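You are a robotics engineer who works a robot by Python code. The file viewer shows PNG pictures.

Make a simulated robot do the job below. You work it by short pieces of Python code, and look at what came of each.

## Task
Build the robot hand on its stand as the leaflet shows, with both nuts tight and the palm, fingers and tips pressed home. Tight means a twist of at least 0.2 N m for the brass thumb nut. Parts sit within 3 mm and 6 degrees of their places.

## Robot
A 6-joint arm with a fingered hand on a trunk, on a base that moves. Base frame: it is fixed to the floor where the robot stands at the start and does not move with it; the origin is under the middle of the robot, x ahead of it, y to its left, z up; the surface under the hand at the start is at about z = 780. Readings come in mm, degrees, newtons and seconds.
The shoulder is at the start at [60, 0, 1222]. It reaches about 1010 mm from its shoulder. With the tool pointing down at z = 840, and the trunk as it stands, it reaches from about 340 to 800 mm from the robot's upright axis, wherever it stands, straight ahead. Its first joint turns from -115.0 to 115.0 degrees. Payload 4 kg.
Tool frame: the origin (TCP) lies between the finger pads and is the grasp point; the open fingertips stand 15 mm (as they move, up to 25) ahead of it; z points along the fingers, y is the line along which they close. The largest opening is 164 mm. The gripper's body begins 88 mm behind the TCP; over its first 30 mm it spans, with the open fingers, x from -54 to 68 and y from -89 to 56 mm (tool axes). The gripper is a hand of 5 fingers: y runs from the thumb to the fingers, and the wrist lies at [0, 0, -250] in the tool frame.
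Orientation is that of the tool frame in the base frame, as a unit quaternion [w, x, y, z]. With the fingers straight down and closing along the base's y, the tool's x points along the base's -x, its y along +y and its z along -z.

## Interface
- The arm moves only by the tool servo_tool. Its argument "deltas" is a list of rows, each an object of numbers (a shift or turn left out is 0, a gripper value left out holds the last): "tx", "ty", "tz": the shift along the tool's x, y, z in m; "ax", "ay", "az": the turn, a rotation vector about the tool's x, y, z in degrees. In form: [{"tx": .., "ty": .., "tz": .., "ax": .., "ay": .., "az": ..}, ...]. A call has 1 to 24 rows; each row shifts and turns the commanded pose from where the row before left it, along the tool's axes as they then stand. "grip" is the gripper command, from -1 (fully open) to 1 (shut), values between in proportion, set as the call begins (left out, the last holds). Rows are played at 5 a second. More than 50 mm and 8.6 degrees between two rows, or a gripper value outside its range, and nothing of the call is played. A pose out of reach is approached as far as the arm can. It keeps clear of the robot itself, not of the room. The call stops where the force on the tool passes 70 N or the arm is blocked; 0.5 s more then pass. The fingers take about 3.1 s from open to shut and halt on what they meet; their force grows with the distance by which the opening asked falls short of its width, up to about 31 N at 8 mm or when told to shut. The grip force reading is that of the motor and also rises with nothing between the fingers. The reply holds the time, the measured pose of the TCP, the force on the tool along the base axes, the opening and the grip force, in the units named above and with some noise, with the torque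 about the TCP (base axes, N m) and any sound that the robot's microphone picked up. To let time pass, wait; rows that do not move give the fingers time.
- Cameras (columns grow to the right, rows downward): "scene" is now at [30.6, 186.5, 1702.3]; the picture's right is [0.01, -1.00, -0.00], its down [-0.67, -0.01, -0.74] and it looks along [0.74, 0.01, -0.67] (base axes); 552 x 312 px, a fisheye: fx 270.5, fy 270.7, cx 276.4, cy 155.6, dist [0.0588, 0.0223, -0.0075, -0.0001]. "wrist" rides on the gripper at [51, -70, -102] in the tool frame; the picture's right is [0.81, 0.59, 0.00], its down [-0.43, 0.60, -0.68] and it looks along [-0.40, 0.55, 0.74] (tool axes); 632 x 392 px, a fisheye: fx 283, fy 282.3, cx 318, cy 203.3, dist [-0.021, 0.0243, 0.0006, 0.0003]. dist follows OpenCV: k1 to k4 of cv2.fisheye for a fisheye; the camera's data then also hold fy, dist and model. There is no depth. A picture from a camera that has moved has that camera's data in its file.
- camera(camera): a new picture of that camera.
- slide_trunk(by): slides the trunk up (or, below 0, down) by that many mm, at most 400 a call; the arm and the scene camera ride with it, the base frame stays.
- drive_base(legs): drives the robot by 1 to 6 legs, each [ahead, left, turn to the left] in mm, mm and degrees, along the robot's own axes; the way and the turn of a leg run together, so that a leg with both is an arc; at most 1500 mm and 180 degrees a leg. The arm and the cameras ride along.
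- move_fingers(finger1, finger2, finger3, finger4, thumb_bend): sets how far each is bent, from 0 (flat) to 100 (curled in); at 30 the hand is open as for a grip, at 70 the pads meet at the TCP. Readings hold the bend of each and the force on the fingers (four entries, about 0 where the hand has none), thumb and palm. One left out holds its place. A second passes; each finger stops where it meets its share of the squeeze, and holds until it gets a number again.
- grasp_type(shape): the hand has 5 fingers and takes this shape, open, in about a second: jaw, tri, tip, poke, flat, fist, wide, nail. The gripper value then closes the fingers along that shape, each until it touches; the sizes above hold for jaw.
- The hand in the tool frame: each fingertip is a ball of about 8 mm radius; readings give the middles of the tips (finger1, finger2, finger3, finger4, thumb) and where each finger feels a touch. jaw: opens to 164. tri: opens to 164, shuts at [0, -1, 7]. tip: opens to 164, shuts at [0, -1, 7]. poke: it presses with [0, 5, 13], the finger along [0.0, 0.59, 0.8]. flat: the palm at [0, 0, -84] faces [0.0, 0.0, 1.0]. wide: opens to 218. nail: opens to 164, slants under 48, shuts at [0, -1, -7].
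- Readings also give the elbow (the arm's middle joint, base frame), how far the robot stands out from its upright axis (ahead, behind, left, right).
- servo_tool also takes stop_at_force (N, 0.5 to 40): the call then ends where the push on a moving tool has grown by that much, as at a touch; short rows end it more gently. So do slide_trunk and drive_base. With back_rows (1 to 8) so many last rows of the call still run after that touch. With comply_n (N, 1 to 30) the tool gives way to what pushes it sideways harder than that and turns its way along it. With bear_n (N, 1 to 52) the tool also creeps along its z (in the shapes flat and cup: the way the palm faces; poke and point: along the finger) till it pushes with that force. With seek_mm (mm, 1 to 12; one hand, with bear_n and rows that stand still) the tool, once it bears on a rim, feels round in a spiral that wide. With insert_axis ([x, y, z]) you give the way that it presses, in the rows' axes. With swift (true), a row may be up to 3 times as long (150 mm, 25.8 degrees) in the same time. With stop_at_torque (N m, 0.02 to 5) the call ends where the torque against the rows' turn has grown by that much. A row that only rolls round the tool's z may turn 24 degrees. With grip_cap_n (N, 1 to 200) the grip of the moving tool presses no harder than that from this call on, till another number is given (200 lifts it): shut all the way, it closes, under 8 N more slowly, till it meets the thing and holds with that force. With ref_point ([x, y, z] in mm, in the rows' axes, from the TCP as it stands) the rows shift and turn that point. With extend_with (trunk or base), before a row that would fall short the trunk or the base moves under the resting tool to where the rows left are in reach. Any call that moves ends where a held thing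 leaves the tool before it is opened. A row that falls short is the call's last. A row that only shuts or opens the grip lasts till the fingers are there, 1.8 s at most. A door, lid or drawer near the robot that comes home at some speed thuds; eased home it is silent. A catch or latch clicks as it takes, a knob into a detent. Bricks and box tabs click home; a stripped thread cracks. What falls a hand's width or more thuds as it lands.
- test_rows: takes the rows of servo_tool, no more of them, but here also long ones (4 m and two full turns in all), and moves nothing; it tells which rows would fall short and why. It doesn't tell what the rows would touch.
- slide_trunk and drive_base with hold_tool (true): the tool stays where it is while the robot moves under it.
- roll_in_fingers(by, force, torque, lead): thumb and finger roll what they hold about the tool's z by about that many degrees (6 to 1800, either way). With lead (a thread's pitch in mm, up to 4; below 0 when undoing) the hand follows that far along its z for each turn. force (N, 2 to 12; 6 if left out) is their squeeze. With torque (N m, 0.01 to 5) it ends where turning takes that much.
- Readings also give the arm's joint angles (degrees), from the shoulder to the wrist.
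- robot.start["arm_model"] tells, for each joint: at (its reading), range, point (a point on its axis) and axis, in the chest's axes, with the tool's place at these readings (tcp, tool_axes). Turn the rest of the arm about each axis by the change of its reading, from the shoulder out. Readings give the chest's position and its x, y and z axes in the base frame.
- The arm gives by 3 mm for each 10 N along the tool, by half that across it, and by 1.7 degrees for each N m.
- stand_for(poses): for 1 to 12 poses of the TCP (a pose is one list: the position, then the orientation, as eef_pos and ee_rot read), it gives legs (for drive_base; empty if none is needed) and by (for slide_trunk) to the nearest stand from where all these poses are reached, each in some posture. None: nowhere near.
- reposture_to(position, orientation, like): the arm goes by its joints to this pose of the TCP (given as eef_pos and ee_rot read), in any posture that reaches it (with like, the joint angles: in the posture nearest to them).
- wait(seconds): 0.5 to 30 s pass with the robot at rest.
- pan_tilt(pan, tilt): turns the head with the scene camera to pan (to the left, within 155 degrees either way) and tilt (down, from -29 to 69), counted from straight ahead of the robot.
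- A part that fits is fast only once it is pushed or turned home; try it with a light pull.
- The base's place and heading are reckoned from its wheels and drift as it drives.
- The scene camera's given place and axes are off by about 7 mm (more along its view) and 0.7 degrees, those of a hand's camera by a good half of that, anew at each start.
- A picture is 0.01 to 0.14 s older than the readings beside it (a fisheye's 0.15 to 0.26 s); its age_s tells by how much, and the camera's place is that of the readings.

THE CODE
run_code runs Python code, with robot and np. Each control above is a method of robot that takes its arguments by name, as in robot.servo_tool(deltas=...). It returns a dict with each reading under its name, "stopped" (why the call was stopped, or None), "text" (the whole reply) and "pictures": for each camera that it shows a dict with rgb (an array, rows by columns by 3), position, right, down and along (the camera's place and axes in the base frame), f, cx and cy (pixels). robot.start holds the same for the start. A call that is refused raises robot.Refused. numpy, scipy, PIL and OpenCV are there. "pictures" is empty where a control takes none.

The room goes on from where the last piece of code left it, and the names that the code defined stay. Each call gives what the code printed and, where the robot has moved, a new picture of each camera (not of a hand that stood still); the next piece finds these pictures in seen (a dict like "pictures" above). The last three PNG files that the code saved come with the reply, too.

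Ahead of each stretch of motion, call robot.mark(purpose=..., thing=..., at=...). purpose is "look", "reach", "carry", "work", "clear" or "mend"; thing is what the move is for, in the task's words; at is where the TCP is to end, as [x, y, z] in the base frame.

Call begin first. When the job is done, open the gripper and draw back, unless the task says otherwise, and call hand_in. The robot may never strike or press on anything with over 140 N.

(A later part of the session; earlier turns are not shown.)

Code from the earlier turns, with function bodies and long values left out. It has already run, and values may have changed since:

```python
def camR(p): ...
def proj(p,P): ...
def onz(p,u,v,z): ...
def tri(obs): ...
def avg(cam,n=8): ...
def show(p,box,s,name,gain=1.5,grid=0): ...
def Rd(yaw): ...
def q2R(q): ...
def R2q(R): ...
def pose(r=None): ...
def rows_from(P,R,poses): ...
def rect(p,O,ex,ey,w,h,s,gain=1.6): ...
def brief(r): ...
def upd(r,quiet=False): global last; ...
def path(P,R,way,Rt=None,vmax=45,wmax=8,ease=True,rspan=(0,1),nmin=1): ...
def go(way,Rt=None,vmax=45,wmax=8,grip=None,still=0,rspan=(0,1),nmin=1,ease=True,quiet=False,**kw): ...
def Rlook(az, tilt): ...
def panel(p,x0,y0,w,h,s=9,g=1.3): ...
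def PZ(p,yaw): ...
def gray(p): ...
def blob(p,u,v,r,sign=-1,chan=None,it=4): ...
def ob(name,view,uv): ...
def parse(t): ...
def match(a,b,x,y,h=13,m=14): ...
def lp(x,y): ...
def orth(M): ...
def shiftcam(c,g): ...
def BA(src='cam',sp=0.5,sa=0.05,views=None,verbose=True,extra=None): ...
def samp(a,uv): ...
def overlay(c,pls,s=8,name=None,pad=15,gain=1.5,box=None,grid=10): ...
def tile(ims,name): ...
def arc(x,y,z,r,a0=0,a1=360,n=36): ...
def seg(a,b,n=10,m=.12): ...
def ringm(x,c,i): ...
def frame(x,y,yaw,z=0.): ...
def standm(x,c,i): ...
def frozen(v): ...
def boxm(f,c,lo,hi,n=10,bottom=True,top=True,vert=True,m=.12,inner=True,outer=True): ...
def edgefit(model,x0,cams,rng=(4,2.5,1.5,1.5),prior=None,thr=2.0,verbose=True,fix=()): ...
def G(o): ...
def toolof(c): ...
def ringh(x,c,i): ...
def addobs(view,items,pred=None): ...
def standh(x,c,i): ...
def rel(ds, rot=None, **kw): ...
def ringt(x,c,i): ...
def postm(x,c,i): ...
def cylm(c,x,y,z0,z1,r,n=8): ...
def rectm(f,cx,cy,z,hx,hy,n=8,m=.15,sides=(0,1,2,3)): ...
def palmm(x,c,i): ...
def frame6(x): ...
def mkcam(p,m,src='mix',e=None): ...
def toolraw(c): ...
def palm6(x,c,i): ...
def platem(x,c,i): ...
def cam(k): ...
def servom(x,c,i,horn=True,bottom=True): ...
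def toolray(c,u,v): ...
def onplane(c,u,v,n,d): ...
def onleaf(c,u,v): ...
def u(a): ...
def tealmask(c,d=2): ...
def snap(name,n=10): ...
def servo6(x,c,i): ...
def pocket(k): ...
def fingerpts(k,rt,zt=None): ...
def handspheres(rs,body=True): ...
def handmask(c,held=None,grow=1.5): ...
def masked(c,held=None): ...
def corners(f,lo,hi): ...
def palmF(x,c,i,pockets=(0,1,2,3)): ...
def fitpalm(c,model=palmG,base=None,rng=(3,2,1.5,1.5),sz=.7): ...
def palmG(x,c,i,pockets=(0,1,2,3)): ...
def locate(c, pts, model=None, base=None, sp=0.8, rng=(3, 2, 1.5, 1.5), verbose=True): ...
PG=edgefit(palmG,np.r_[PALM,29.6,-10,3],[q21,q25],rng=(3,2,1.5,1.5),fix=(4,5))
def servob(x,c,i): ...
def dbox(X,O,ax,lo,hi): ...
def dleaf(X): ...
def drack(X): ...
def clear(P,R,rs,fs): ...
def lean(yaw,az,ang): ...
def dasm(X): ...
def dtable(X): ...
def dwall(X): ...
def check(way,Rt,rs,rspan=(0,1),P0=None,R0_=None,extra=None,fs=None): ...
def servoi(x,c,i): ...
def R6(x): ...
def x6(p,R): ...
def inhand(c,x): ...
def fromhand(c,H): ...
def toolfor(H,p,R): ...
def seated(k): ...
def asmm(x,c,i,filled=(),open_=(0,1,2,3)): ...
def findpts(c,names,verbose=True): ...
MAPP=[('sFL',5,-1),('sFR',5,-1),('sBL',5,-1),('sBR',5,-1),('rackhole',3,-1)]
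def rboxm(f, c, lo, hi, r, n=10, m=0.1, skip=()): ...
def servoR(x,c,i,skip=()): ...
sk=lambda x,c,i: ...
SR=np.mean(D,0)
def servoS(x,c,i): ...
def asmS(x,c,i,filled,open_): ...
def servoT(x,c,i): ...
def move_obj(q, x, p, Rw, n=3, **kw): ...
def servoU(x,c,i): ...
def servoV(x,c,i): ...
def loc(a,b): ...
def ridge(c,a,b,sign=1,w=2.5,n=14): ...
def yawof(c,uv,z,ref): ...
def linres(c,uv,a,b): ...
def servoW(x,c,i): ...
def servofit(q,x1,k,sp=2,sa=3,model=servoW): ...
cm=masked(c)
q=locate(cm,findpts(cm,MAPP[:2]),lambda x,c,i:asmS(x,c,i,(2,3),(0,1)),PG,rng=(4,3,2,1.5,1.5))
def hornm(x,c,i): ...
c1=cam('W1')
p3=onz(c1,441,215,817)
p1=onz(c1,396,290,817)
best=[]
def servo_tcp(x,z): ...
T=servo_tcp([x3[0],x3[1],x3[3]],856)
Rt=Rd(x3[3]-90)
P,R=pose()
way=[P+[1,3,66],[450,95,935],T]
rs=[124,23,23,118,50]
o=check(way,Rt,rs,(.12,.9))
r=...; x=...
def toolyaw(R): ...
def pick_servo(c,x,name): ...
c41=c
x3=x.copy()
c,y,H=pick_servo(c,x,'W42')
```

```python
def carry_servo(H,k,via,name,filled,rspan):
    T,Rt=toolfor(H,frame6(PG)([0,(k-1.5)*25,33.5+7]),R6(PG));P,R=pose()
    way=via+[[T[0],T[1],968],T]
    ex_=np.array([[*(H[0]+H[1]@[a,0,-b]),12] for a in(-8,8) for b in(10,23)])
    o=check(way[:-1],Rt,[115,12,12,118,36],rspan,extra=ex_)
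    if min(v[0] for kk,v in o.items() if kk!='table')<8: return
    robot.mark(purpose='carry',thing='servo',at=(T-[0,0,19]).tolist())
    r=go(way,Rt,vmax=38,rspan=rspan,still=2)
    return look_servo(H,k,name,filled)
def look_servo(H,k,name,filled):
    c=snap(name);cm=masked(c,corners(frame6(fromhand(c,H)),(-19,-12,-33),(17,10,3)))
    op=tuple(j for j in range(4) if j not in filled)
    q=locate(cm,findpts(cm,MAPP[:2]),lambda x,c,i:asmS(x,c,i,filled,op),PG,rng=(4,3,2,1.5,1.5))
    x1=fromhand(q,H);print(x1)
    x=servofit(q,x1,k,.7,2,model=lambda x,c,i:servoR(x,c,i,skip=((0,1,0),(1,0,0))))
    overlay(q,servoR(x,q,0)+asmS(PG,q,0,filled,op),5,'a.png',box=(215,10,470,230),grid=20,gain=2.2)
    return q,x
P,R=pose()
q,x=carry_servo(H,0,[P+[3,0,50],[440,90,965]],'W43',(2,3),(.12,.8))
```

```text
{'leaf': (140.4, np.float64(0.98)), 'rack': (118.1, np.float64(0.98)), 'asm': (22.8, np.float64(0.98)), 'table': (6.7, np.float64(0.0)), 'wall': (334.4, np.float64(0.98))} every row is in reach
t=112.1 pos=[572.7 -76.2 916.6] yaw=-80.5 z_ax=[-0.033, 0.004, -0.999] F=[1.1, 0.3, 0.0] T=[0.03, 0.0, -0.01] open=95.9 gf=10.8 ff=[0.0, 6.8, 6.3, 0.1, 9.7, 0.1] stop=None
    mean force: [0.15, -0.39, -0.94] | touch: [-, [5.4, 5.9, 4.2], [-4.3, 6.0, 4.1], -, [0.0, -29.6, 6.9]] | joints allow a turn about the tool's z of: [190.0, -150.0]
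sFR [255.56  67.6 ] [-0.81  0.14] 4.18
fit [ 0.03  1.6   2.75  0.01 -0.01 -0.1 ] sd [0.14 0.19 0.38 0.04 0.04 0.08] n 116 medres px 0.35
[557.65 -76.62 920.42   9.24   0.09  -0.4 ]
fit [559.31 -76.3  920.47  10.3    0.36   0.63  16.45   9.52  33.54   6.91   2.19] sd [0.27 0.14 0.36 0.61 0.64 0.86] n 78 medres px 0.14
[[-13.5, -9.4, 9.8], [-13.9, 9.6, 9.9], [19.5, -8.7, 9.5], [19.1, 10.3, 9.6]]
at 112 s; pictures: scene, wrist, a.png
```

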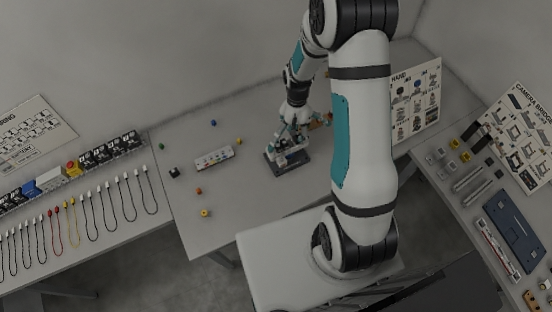

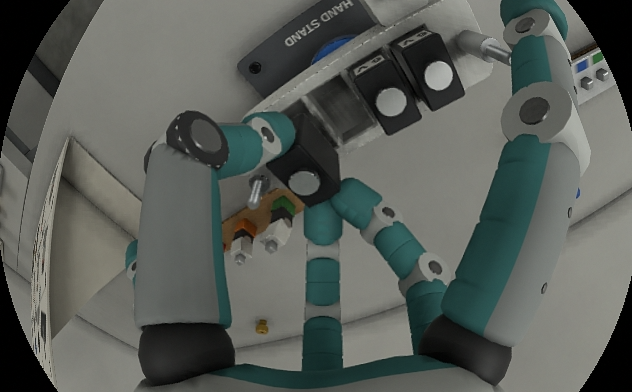

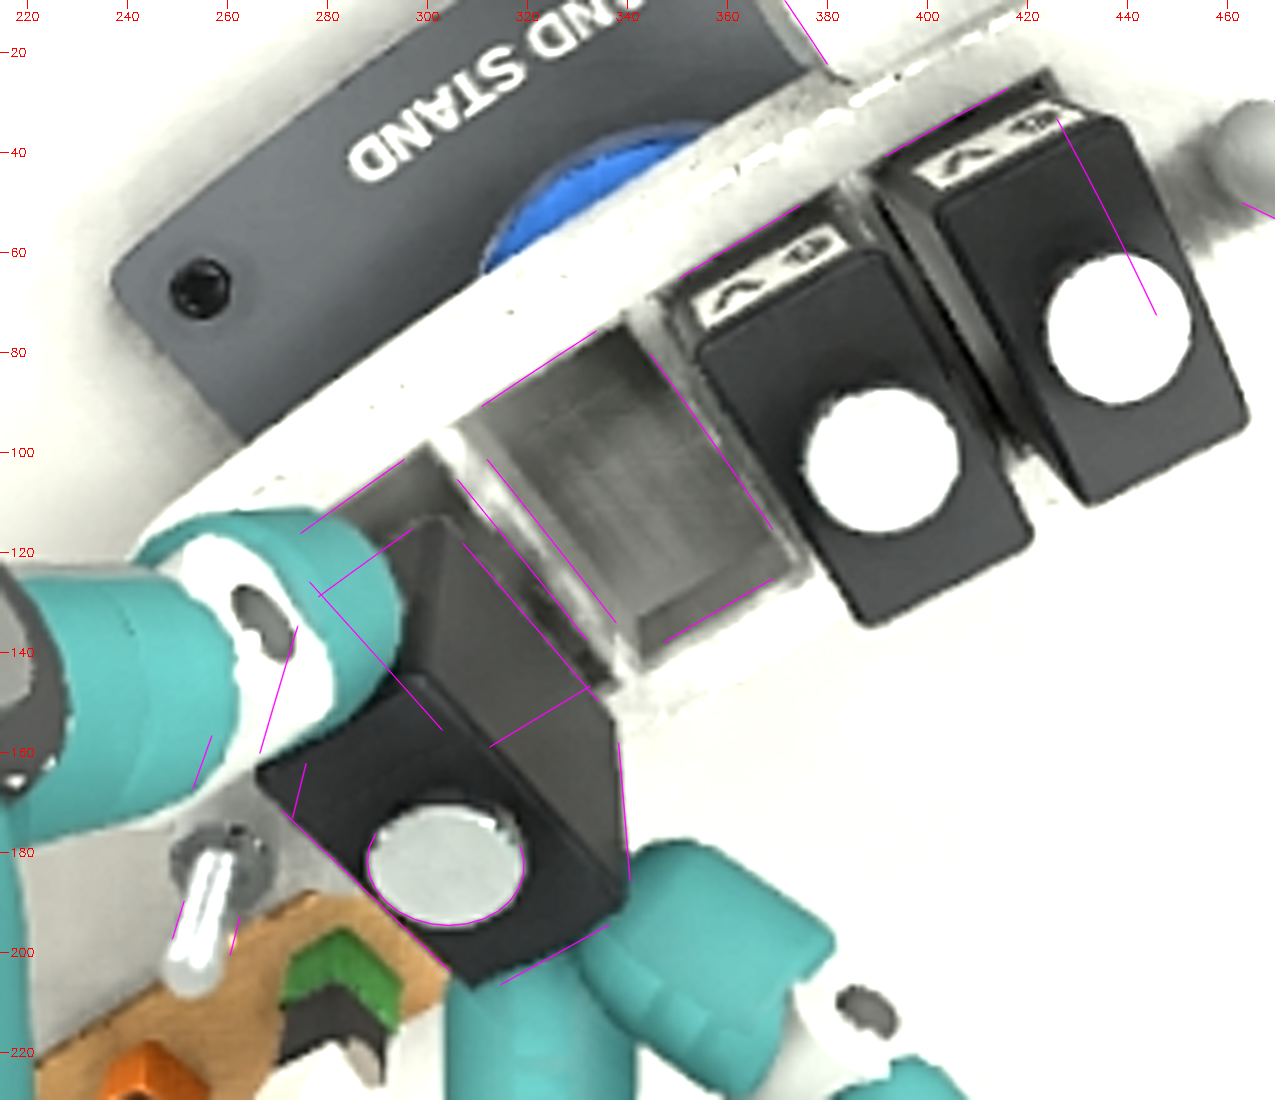

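```python
def asmS(x,c,i,filled,open_):
    f=frame6(x);o=[(seg(f([-52,x[6],x[7]]),f([-28,x[6],x[7]]),10,0),0)]
    for k in range(4):
        if k in open_: o+=rectm(f,0,(k-1.5)*25.,0,17.6,10.5)
        else:
            o+=rectm(f,0,(k-1.5)*25.,0,17.6,10.5,sides=(3,))
            p=f([0,(k-1.5)*25,25.05]);az=np.degrees(np.arctan2(p[1]-c['position'][1],p[0]-c['position'][0]));o+=[(arc(*p,6.91,az-110,az+110,8),0)]
    for s in(1,-1):
        p=f([0,s*66,0]);o+=cylm(c,p[0],p[1],p[2]+2,p[2]+17,5.9);o+=cylm(c,p[0],p[1],p[2]+33,p[2]+41,3.)
    return o
q,x=look_servo(H,0,'W43',(2,3))
def insert_servo(q,x,k):
    rows=move_obj(q,x,frame6(PG)([0,(k-1.5)*25,33.5+4]),R6(PG),2)
    Hh=inhand(q,x);Rt=R6(PG)@Hh[1].T;dn=Rt.T@[0,0,-1.]/1000
    rows+=[dict(tx=float(dn[0]*s),ty=float(dn[1]*s),tz=float(dn[2]*s)) for s in(1,1.5,1.5,2,2.5,2.5,2.5,2.5,2)]
    z0=pose()[0][2];r=upd(robot.servo_tool(deltas=rows,stop_at_force=6));print('went',z0-pose()[0][2],'of',x[2]-PG[2]-22.9)
    return Hh
H=insert_servo(q,x,0)
```

```text
sFR [255.56  67.6 ] [-0.81  0.14] 4.13
fit [ 0.05  1.43  1.87  0.   -0.02 -0.02] sd [0.17 0.17 0.45 0.04 0.06 0.06] n 125 medres px 0.57
[557.67 -76.79 919.55   9.24   0.09  -0.4 ]
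fit [559.39 -76.39 919.62  10.34   0.37   0.64  16.45   9.52  33.54   6.91   2.19] sd [0.28 0.15 0.38 0.6  0.63 0.87] n 78 medres px 0.14
[[-13.4, -9.5, 9.0], [-13.8, 9.5, 9.1], [19.6, -8.8, 8.6], [19.2, 10.2, 8.7]]
t=114.8 pos=[570.7 -74.6 899.7] yaw=-81.6 z_ax=[-0.027, 0.002, -1.0] F=[1.1, 0.4, 2.6] T=[0.02, 0.04, 0.03] open=96.5 gf=5.9 ff=[0.0, 4.7, 4.3, 0.0, 3.6, 0.1] stop=stopped in row 11: the force on the tool changed by as much as was asked; the commanded pose now lies on the row's line, as far along as the tool got
    touch: [-, [3.9, 4.4, 2.6], [-2.9, 4.8, 2.9], -, [-0.1, -31.8, 8.1]] | joints allow a turn about the tool's z of: [190.0, -150.0] | stopped in row 11: the force on the tool changed by as much as was asked; the commanded pose now lies on the row's line, as far along as the tool got
went 16.899999999999977 of 19.444366507109613
at 115 s; pictures: scene, wrist, a.png
```

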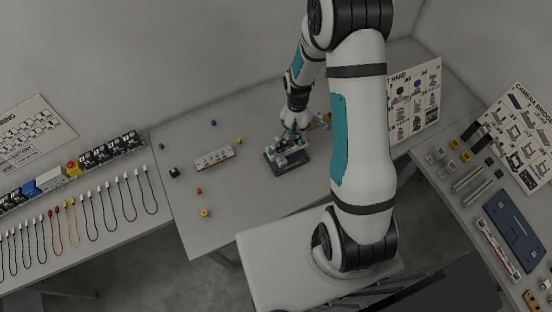

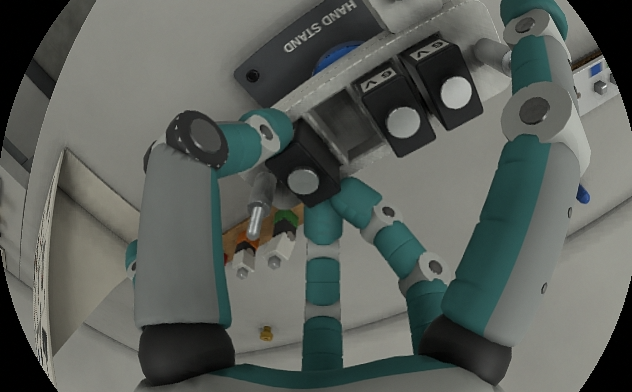

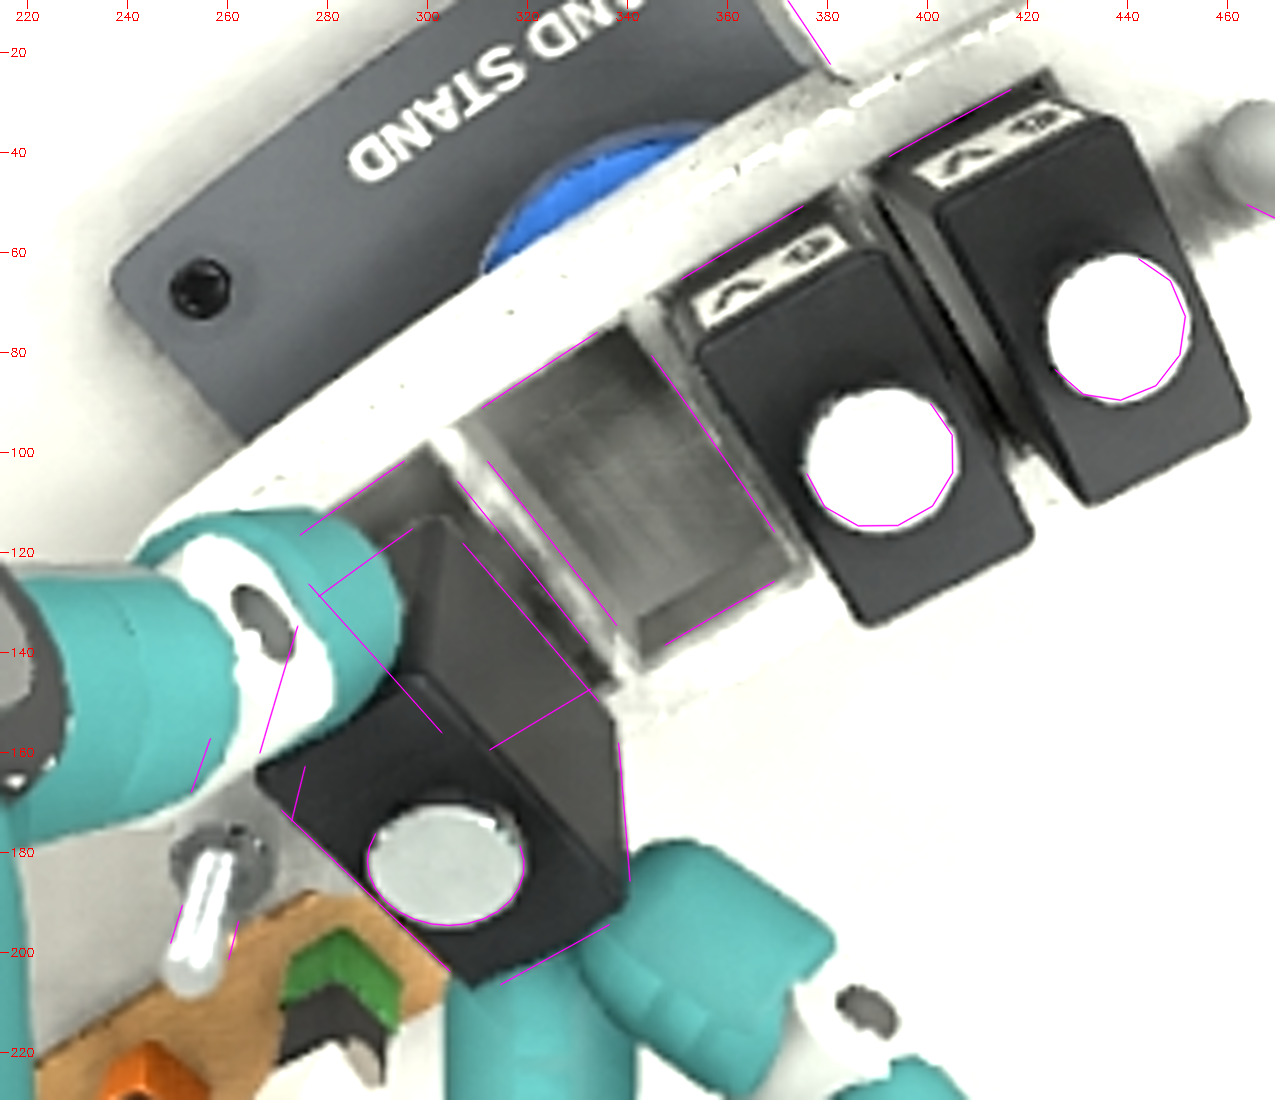

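```python
def check_horns(name,filled):
    c=snap(name);cm=masked(c);op=tuple(j for j in range(4) if j not in filled)
    q=locate(cm,findpts(cm,MAPP[:2]),lambda x,c,i:asmS(x,c,i,filled,op),PG,rng=(4,3,2,1.5,1.5));q['mask']=tealmask(q)
    for k in filled:
        p=frame6(PG)([0,(k-1.5)*25,25]);h=edgefit(hornm,[*p,6.91],[q],rng=(6,4,3,2,1.5),verbose=False,prior=lambda y:(y[:2]-p[:2])/.3);print(k,(h[:3]-frame6(PG)([0,(k-1.5)*25,0]))@R6(PG),round(h[3],2))
    show(q,(220,20,490,230),4,'b.png',2,20);return q
robot.mark(purpose='clear',thing='servo',at=[571,-75,960])
r=upd(robot.move_fingers(finger2=63,finger3=63,thumb_bend=52));print(r['fingertips'])
q=check_horns('W44',(0,2,3))
```

```text
t=116.1 pos=[569.5 -75.7 898.6] yaw=-81.4 z_ax=[-0.027, 0.002, -1.0] F=[-0.4, 0.8, 1.2] T=[0.02, 0.0, 0.01] open=96.8 gf=0.0 ff=[0.0, 0.0, 0.1, 0.0, 0.0, 0.0] stop=None
    mean force: [0.31, 0.11, 0.11]
[[109.7, -35.1, -10.1], [12.9, 17.9, 6.4], [-14.3, 18.2, 7.0], [-112.5, -35.8, -11.3], [0.2, -45.9, 7.3]]
sFR [251.6  75.7] [1.03 0.54] 4.01
fit [-0.87  0.62  1.15 -0.    0.   -0.  ] sd [0.12 0.12 0.22 0.04 0.04 0.04] n 131 medres px 0.38
0 [-0.14 -0.32 24.81] 7.04
2 [ 0.01  0.14 25.47] 6.88
3 [-0.03  0.11 25.44] 6.79
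at 116 s; pictures: scene, wrist, b.png
```

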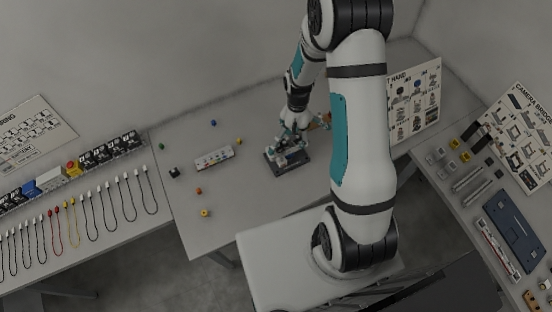

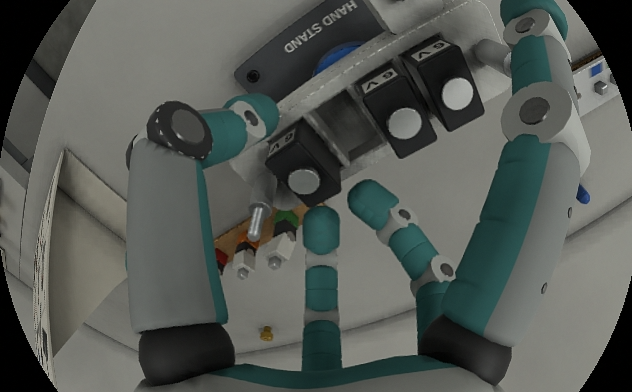

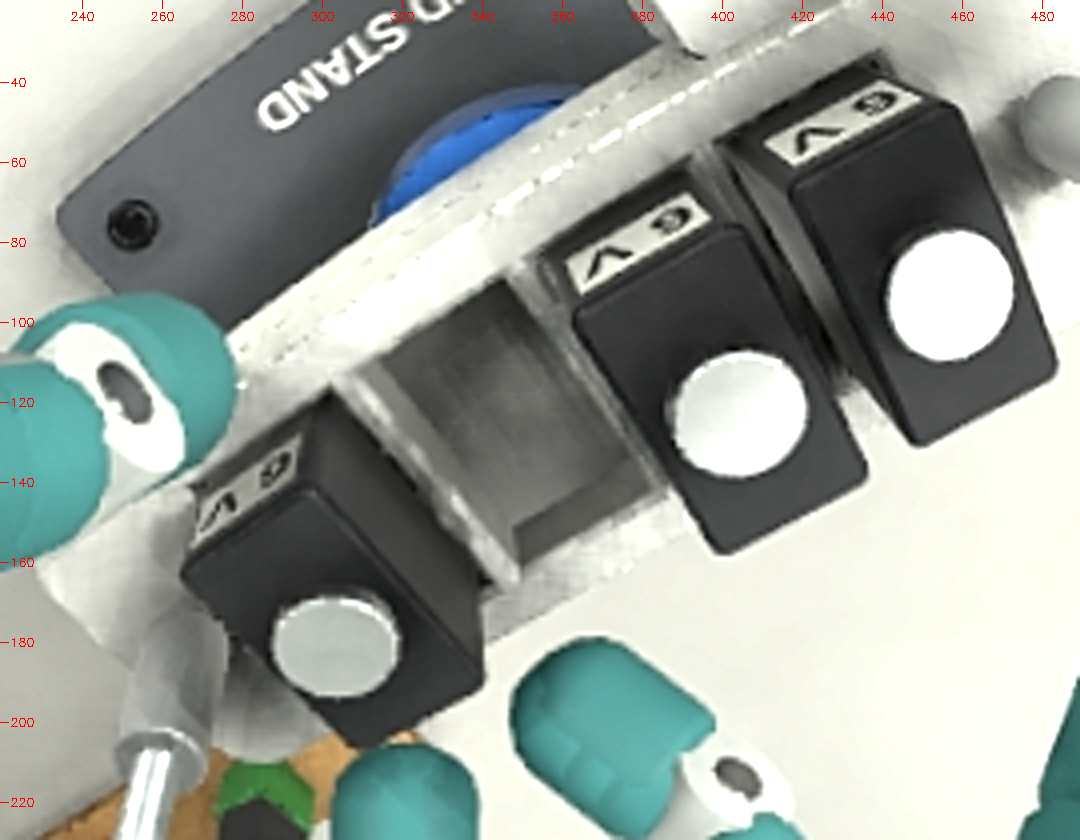

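```python
x1s=best[5].copy()
T=servo_tcp([x1s[0],x1s[1],x1s[3]],856);Rt=Rd(x1s[3]-90);P,R=pose()
way=[P+[0,0,72],[600,300,950],T];rs=[118,23,23,118,46]
o=check(way,Rt,rs,(.12,.9))
robot.mark(purpose='reach',thing='servo',at=(T-[0,0,43]).tolist())
if min(v[0] for v in o.values())>8:
    r=go(way,Rt,vmax=44,rspan=(.12,.9),still=1);print(r['fingertips'],r['joint angles'])
    c=snap('W45');x=edgefit(servoR,x1s,[masked(c)],rng=(10,6,3,2,1.5),fix=(2,4,5,6,7,8,9,10));overlay(c,servoR(x,c,0),7,'a.png',pad=30);print(c['tool'][0])
```

```text
{'leaf': (141.8, np.float64(0.07)), 'rack': (71.3, np.float64(0.0)), 'asm': (24.2, np.float64(0.07)), 'table': (60.2, np.float64(0.99)), 'wall': (166.4, np.float64(0.99))} every row is in reach
t=120.6 pos=[613.6 393.5 857.3] yaw=15.3 z_ax=[0.002, 0.0, -1.0] F=[0.6, -0.4, 0.2] T=[0.02, 0.0, 0.01] open=96.8 gf=0.0 ff=[0.0, 0.0, 0.0, 0.0, 0.0, 0.0] stop=None
    joints allow a turn about the tool's z of: [230.0, -100.0]
[[109.7, -35.1, -10.1], [12.9, 17.9, 6.4], [-13.1, 16.9, 7.5], [-112.5, -35.8, -11.3], [0.2, -45.9, 7.3]] [-40.7, 58.3, 0.0, 77.8, 0.0, 43.7, -64.5]
fit [615.17 389.41 814.5  107.44   0.     0.    16.45   9.52  33.54   6.91   2.19] sd [0.07 0.09 0.57] n 77 medres px 0.13
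[613.77 393.27 857.78]
at 121 s; pictures: scene, wrist, a.png
```

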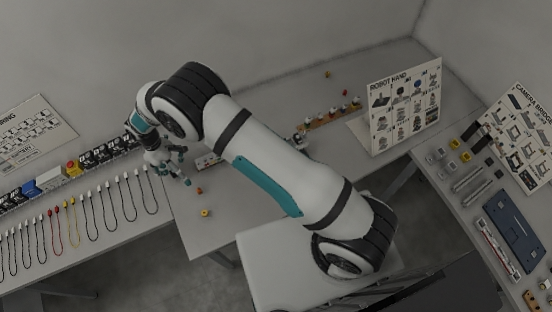

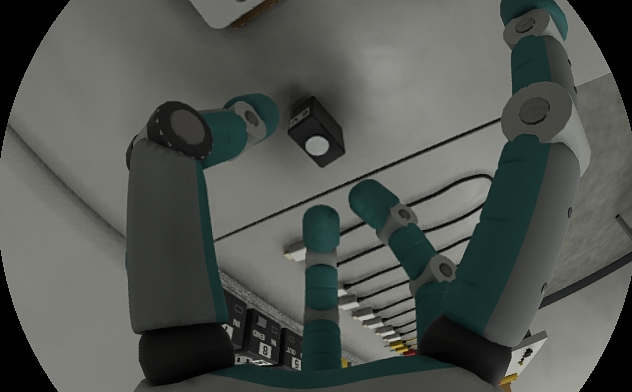

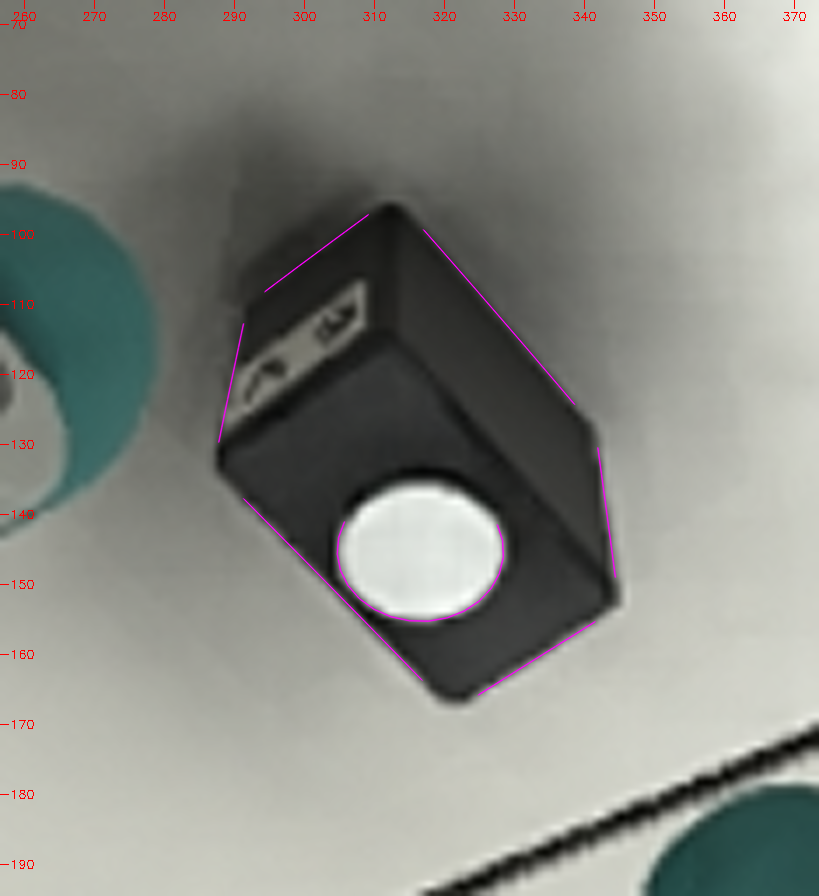

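```python
c,y,H=pick_servo(c,x,'W46')
robot.mark(purpose='carry',thing='servo',at=[567,-50,897])
P,R=pose();r=go(P+[-5,-15,60],vmax=30,still=1)
c=snap('W47');y=servofit(c,fromhand(c,H),None,1.5,2,model=servoR);H=inhand(c,y);print(H[0],r['fingertips'])
overlay(c,servoR(y,c,0),7,'b.png',gain=2.2);
```

```text
[ -2.2    7.58 -44.28] 2.2561334011162124
t=121.9 pos=[611.5 400.7 814.1] yaw=17.6 z_ax=[-0.002, -0.002, -1.0] F=[0.2, -0.5, 0.7] T=[0.01, 0.01, -0.02] open=96.8 gf=0.1 ff=[0.1, 0.0, 0.0, 0.0, 0.1, 0.1] stop=None
    joints allow a turn about the tool's z of: [240.0, -100.0]
t=123.2 pos=[611.5 400.4 814.5] yaw=17.6 z_ax=[-0.001, -0.004, -1.0] F=[0.7, -0.5, 1.1] T=[-0.01, -0.02, 0.03] open=96.2 gf=11.5 ff=[0.0, 6.7, 6.5, 0.2, 9.6, 0.1] stop=None
    mean force: [0.1, -0.09, 0.35] | touch: [-, [3.9, 5.8, 2.8], [-5.0, 4.5, 2.6], -, [-0.2, -31.3, 7.4]]
[[109.7, -35.1, -10.1], [6.1, 9.0, 2.0], [-7.0, 8.9, 2.9], [-112.5, -35.8, -11.3], [0.6, -35.6, 7.5]] [9.0, 71.0, 70.0, 0.0, 57.0]
fit [615.55 386.86 814.12 111.41   3.16  -2.89  16.45   9.52  33.54   6.91   2.19] sd [0.18 0.49 0.59 0.65 0.44 0.79] n 69 medres px 0.41
[  0.88 -13.52  -0.19]
t=124.3 pos=[604.7 384.9 872.7] yaw=17.6 z_ax=[0.0, 0.0, -1.0] F=[0.6, 0.2, 0.0] T=[-0.02, 0.0, 0.0] open=96.4 gf=11.4 ff=[0.0, 6.9, 6.8, 0.0, 9.4, 0.0] stop=None
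    touch: [-, [4.0, 4.2, 3.0], [-5.0, 5.0, 3.1], -, [0.0, -30.6, 7.0]] | joints allow a turn about the tool's z of: [240.0, -100.0]
fit [608.75 371.32 873.46 110.2    1.54  -4.2   16.45   9.52  33.54   6.91   2.19] sd [0.18 0.41 0.5  0.69 0.44 0.57] n 88 medres px 0.54
[  1.25 -13.34  -0.19] [[109.7, -35.1, -10.1], [6.0, 9.4, 3.2], [-7.0, 8.9, 2.9], [-112.5, -35.8, -11.3], [0.0, -36.1, 6.9]]
at 124 s; pictures: scene, wrist, a.png, b.png
```

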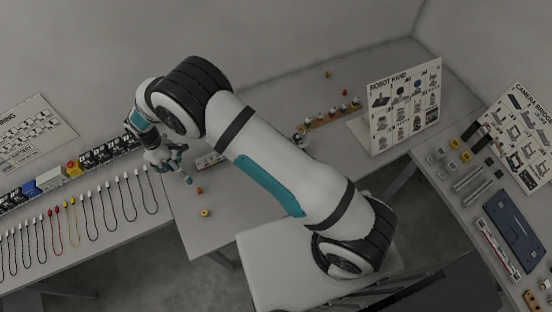

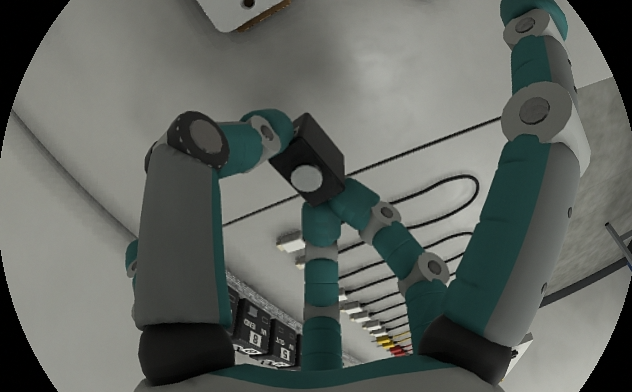

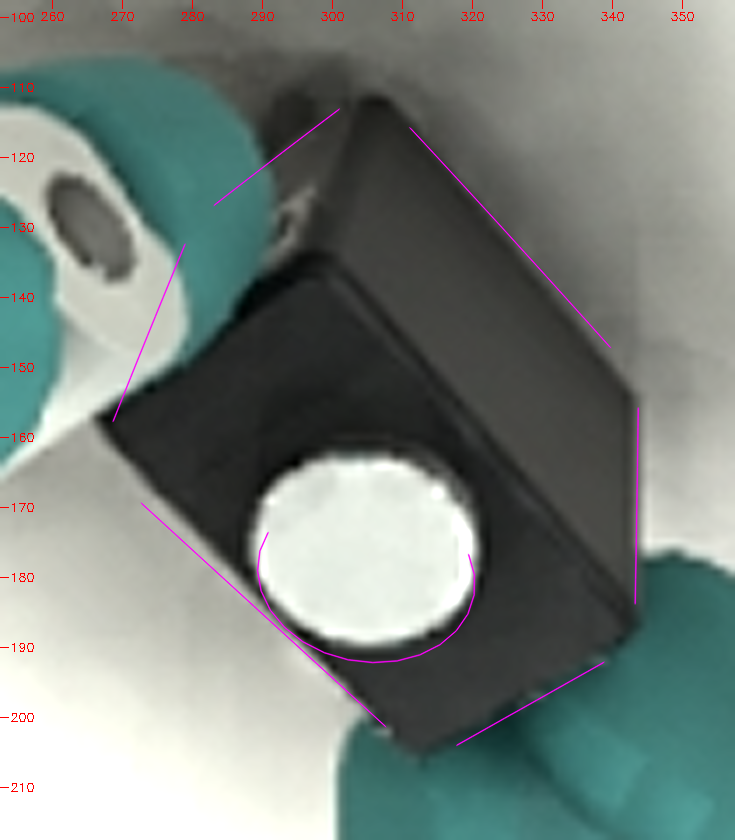

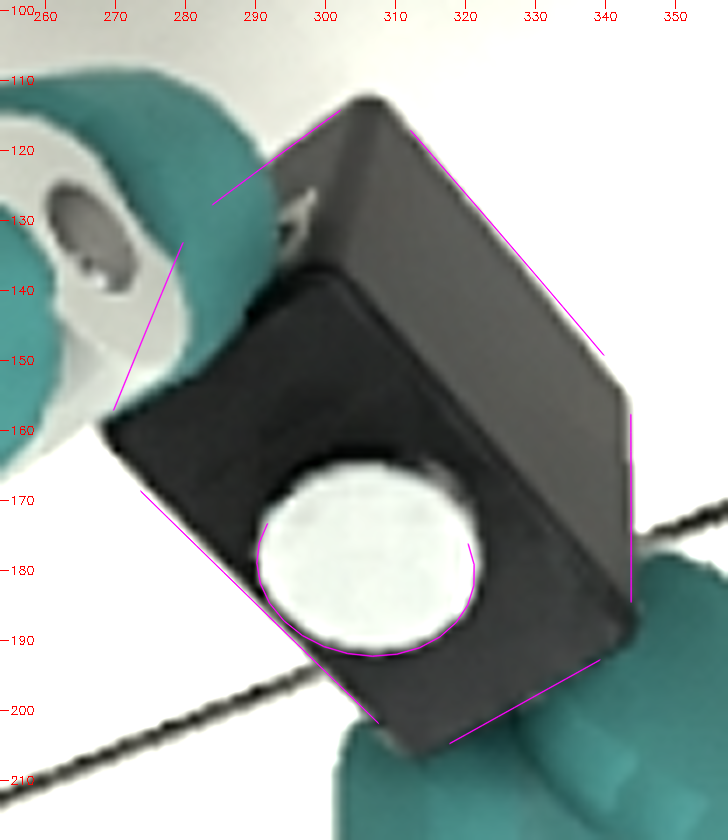

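```python
def servoX(x,c,i):
    f=frame6(x);o=servoR(x,c,i)
    o+=[(seg(f([-x[6]+.45,x[7]-.45,-4]),f([-x[6]+.45,x[7]-.45,-30]),8),0)]
    return o
cq=dict(c);cq['mask']=np.zeros((392,632),bool);cq['mask'][100:160,230:296]=tealmask(c)[100:160,230:296];cq['mask'][110:158,255:281]=True
x1=fromhand(c,H)
y=edgefit(servoR,[*x1,*SR],[cq],rng=(4,3,2,1.5,1.5),fix=(6,7,8,9,10),prior=lambda y:np.r_[(y[:3]-x1[:3])/3,(y[3:6]-x1[3:])/5])
H=inhand(c,y);print(H[0]);overlay(c,servoR(y,c,0),7,'b.png',gain=2.2)
tmpl=(c,H)
def look_servo(H,k,name,filled):
    c=snap(name);cm=masked(c,corners(frame6(fromhand(c,H)),(-19,-12,-33),(17,10,3)))
    op=tuple(j for j in range(4) if j not in filled)
    q=locate(cm,findpts(cm,MAPP[:2]),lambda x,c,i:asmS(x,c,i,filled,op),PG,rng=(4,3,2,1.5,1.5))
    x1=fromhand(q,H);print(x1);q['mask']=cq['mask']
    x=edgefit(lambda x,c,i:servoR(x,c,i,skip=((0,1,0),(1,0,0),(2,0,0))),[*x1,*SR],[q],rng=(2,1.5,1.5),fix=(6,7,8,9,10),prior=lambda y:np.r_[(y[:3]-x1[:3])/.5,(y[3:6]-x1[3:])/1.])
    print(((corners(frame6(x),(-16.5,-9.5,-33.5),(16.5,9.5,-33.5))[::2]-frame6(PG)([0,(k-1.5)*25,0]))@R6(PG)).round(1).tolist())
    overlay(q,servoR(x,q,0)+asmS(PG,q,0,filled,op),5,'a.png',box=(215,10,470,230),grid=20,gain=2.2)
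    return q,x
P,R=pose()
q,x=carry_servo(H,1,[[590,250,965]],'W48',(0,2,3),(0,.8))
```

```text
fit [607.78 369.31 875.42 109.32  -0.56  -5.77  16.45   9.52  33.54   6.91   2.19] sd [0.23 0.56 0.63 0.51 0.48 0.53] n 73 medres px 0.15
[  2.78 -14.97  -2.15]
{'leaf': (162.8, np.float64(0.98)), 'rack': (132.3, np.float64(0.98)), 'asm': (15.8, np.float64(0.83)), 'table': (62.9, np.float64(0.0)), 'wall': (174.4, np.float64(0.0))} every row is in reach
t=128.8 pos=[568.7 -54.8 913.2] yaw=-82.5 z_ax=[-0.096, -0.009, -0.995] F=[-0.6, -0.6, -0.7] T=[0.0, -0.01, -0.01] open=96.4 gf=12.0 ff=[0.0, 6.9, 6.8, 0.1, 9.3, 0.1] stop=None
    mean force: [-0.39, -0.26, -0.63] | touch: [-, [4.6, 4.0, 3.4], [-4.5, 5.0, 2.7], -, [0.2, -30.9, 7.0]] | joints allow a turn about the tool's z of: [180.0, -160.0]
sFR [244.02  91.72] [-0.19 -0.29] 3.65
fit [ 0.32  0.91  0.83 -0.   -0.01 -0.01] sd [0.15 0.13 0.29 0.04 0.05 0.04] n 114 medres px 0.33
[554.21 -52.52 917.87   9.15  -0.12  -0.19]
fit [554.26 -52.57 917.91   9.28  -0.31  -0.3   16.45   9.52  33.54   6.91   2.19] sd [0.18 0.15 0.27 0.53 0.54 0.54] n 56 medres px 0.12
[[-14.3, -10.3, 7.1], [-14.4, 8.7, 7.0], [18.7, -10.2, 7.3], [18.6, 8.8, 7.2]]
at 129 s; pictures: scene, wrist, b.png, a.png
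```

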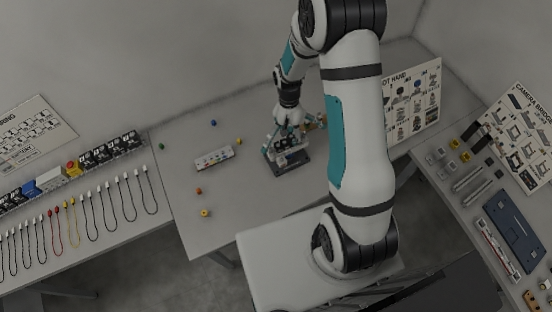

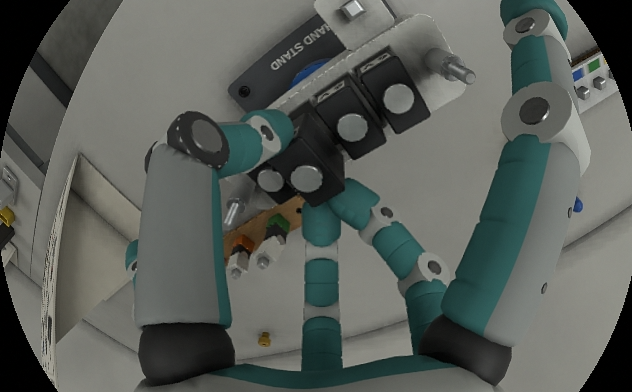

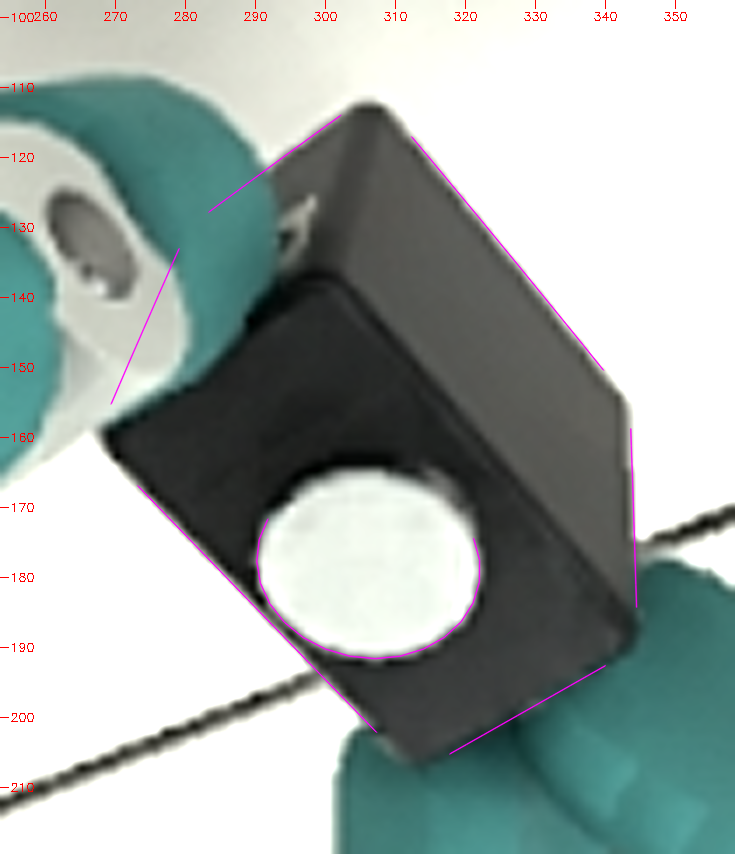

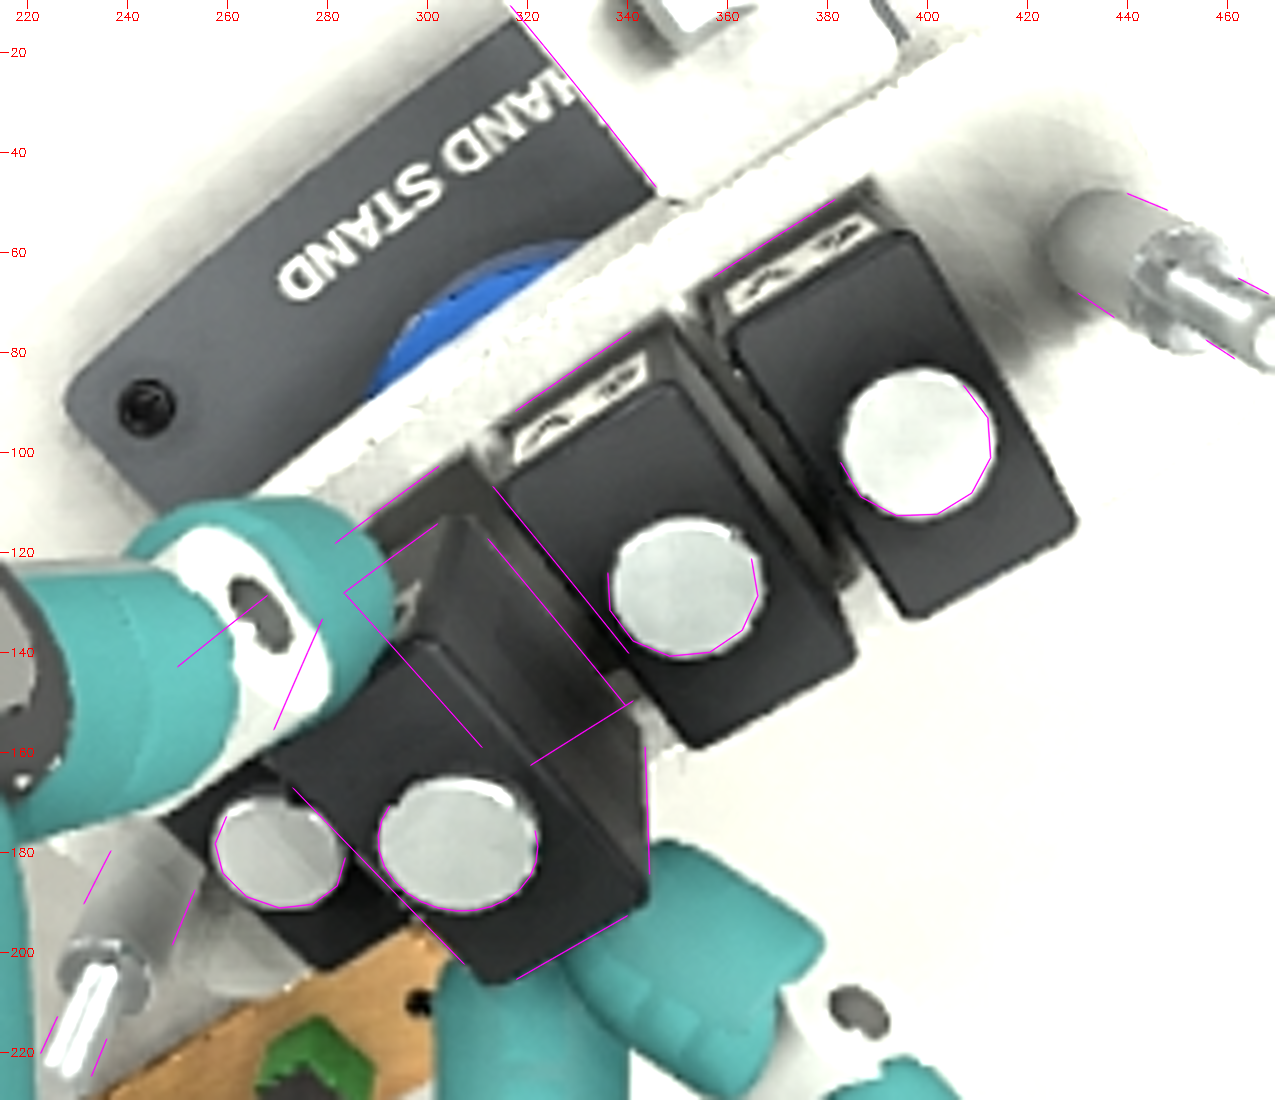

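```python
H=insert_servo(q,x,1)
c=snap('W49');show(c,(220,40,440,230),4.5,'a.png',2,20);
```

```text
t=131.6 pos=[566.  -53.8 897.1] yaw=-82.5 z_ax=[-0.103, 0.0, -0.995] F=[1.6, 0.6, 1.0] T=[-0.02, 0.01, 0.02] open=96.4 gf=8.0 ff=[0.0, 5.6, 5.5, 0.0, 5.1, 0.0] stop=stopped in row 11: the force on the tool changed by as much as was asked; the commanded pose now lies on the row's line, as far along as the tool got
    touch: [-, [3.3, 3.6, 3.6], [-4.0, 4.0, 2.0], -, [0.1, -31.6, 7.5]] | joints allow a turn about the tool's z of: [180.0, -160.0] | stopped in row 11: the force on the tool changed by as much as was asked; the commanded pose now lies on the row's line, as far along as the tool got
went 16.100000000000023 of 17.73344514096582
at 132 s; pictures: scene, wrist, a.png
```

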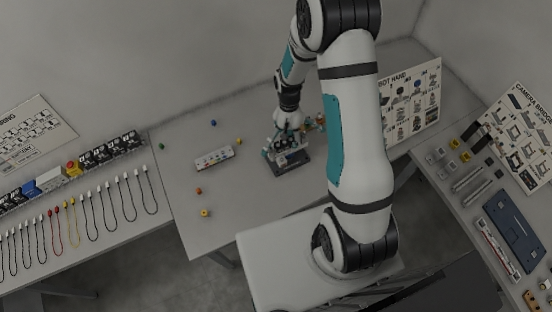

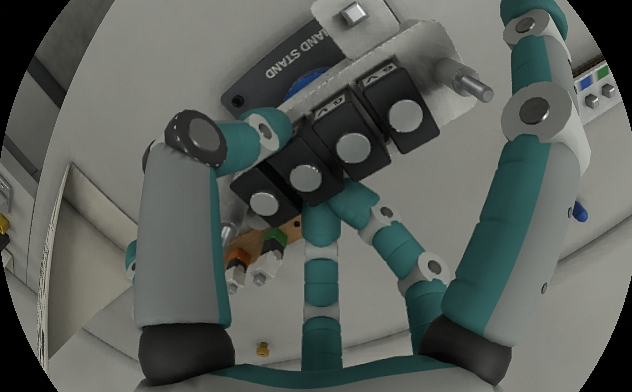

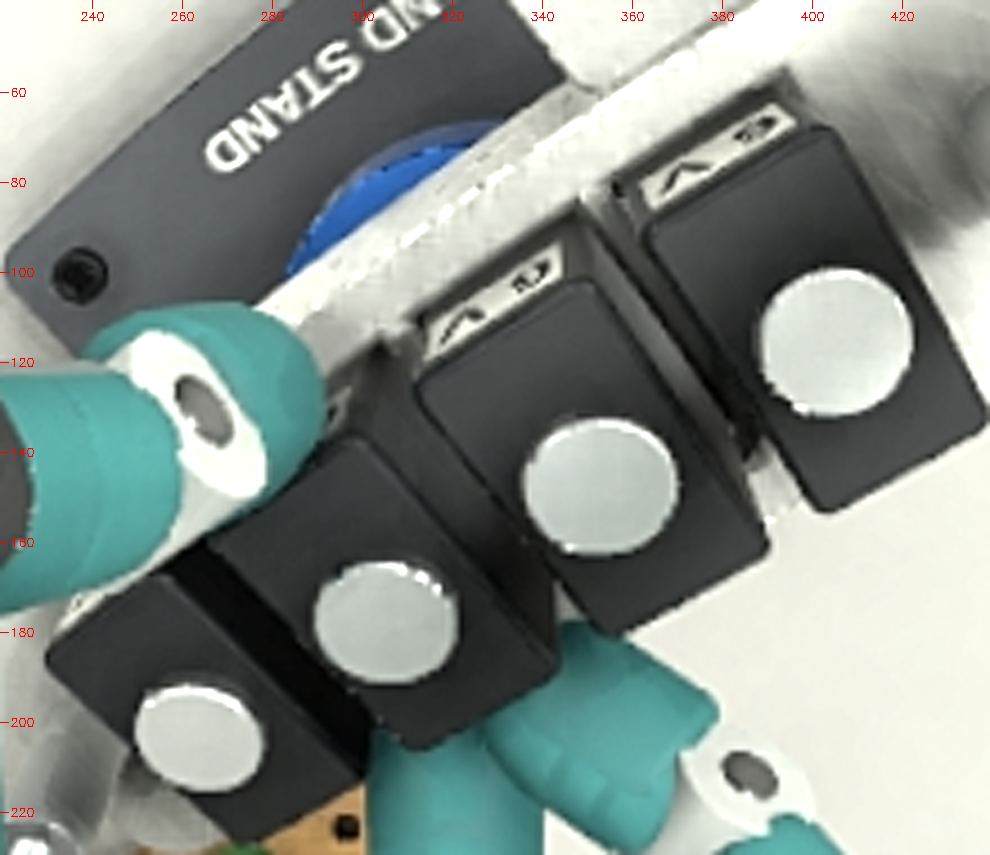

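```python
robot.mark(purpose='clear',thing='servo',at=[566,-54,960])
r=upd(robot.grasp_type(shape='tri'))
q=check_horns('W50',(0,1,2,3))
tile([show(cam('W22'),(228,170,420,280),5,None,1.4,20),show(cam('W5'),(475,0,580,75),7,None,1.4,20)],'a.png')
tile([show(cam('W24'),(215,205,420,310),5,None,1.4,20),show(cam('W41'),(210,275,315,345),7,None,1.4,20)],'c.png')
```

```text
t=132.5 pos=[565.7 -54.5 896.3] yaw=-82.5 z_ax=[-0.103, 0.0, -0.995] F=[0.2, 0.4, 0.8] T=[0.01, 0.0, 0.02] open=152.8 gf=0.1 ff=[0.1, 0.0, 0.0, 0.0, 0.0, 0.0] stop=None
sFR [237.89 100.51] [-0.27  1.12] 4.1
fit [-0.48  1.67  1.03  0.   -0.01 -0.05] sd [0.11 0.15 0.27 0.04 0.04 0.07] n 137 medres px 0.42
0 [-0.28 -0.09 25.35] 6.98
1 [ 0.2   0.52 25.93] 6.97
2 [ 0.08  0.28 25.44] 6.94
3 [ 0.01  0.17 25.12] 6.94
at 133 s; pictures: scene, wrist, b.png, a.png, c.png
```

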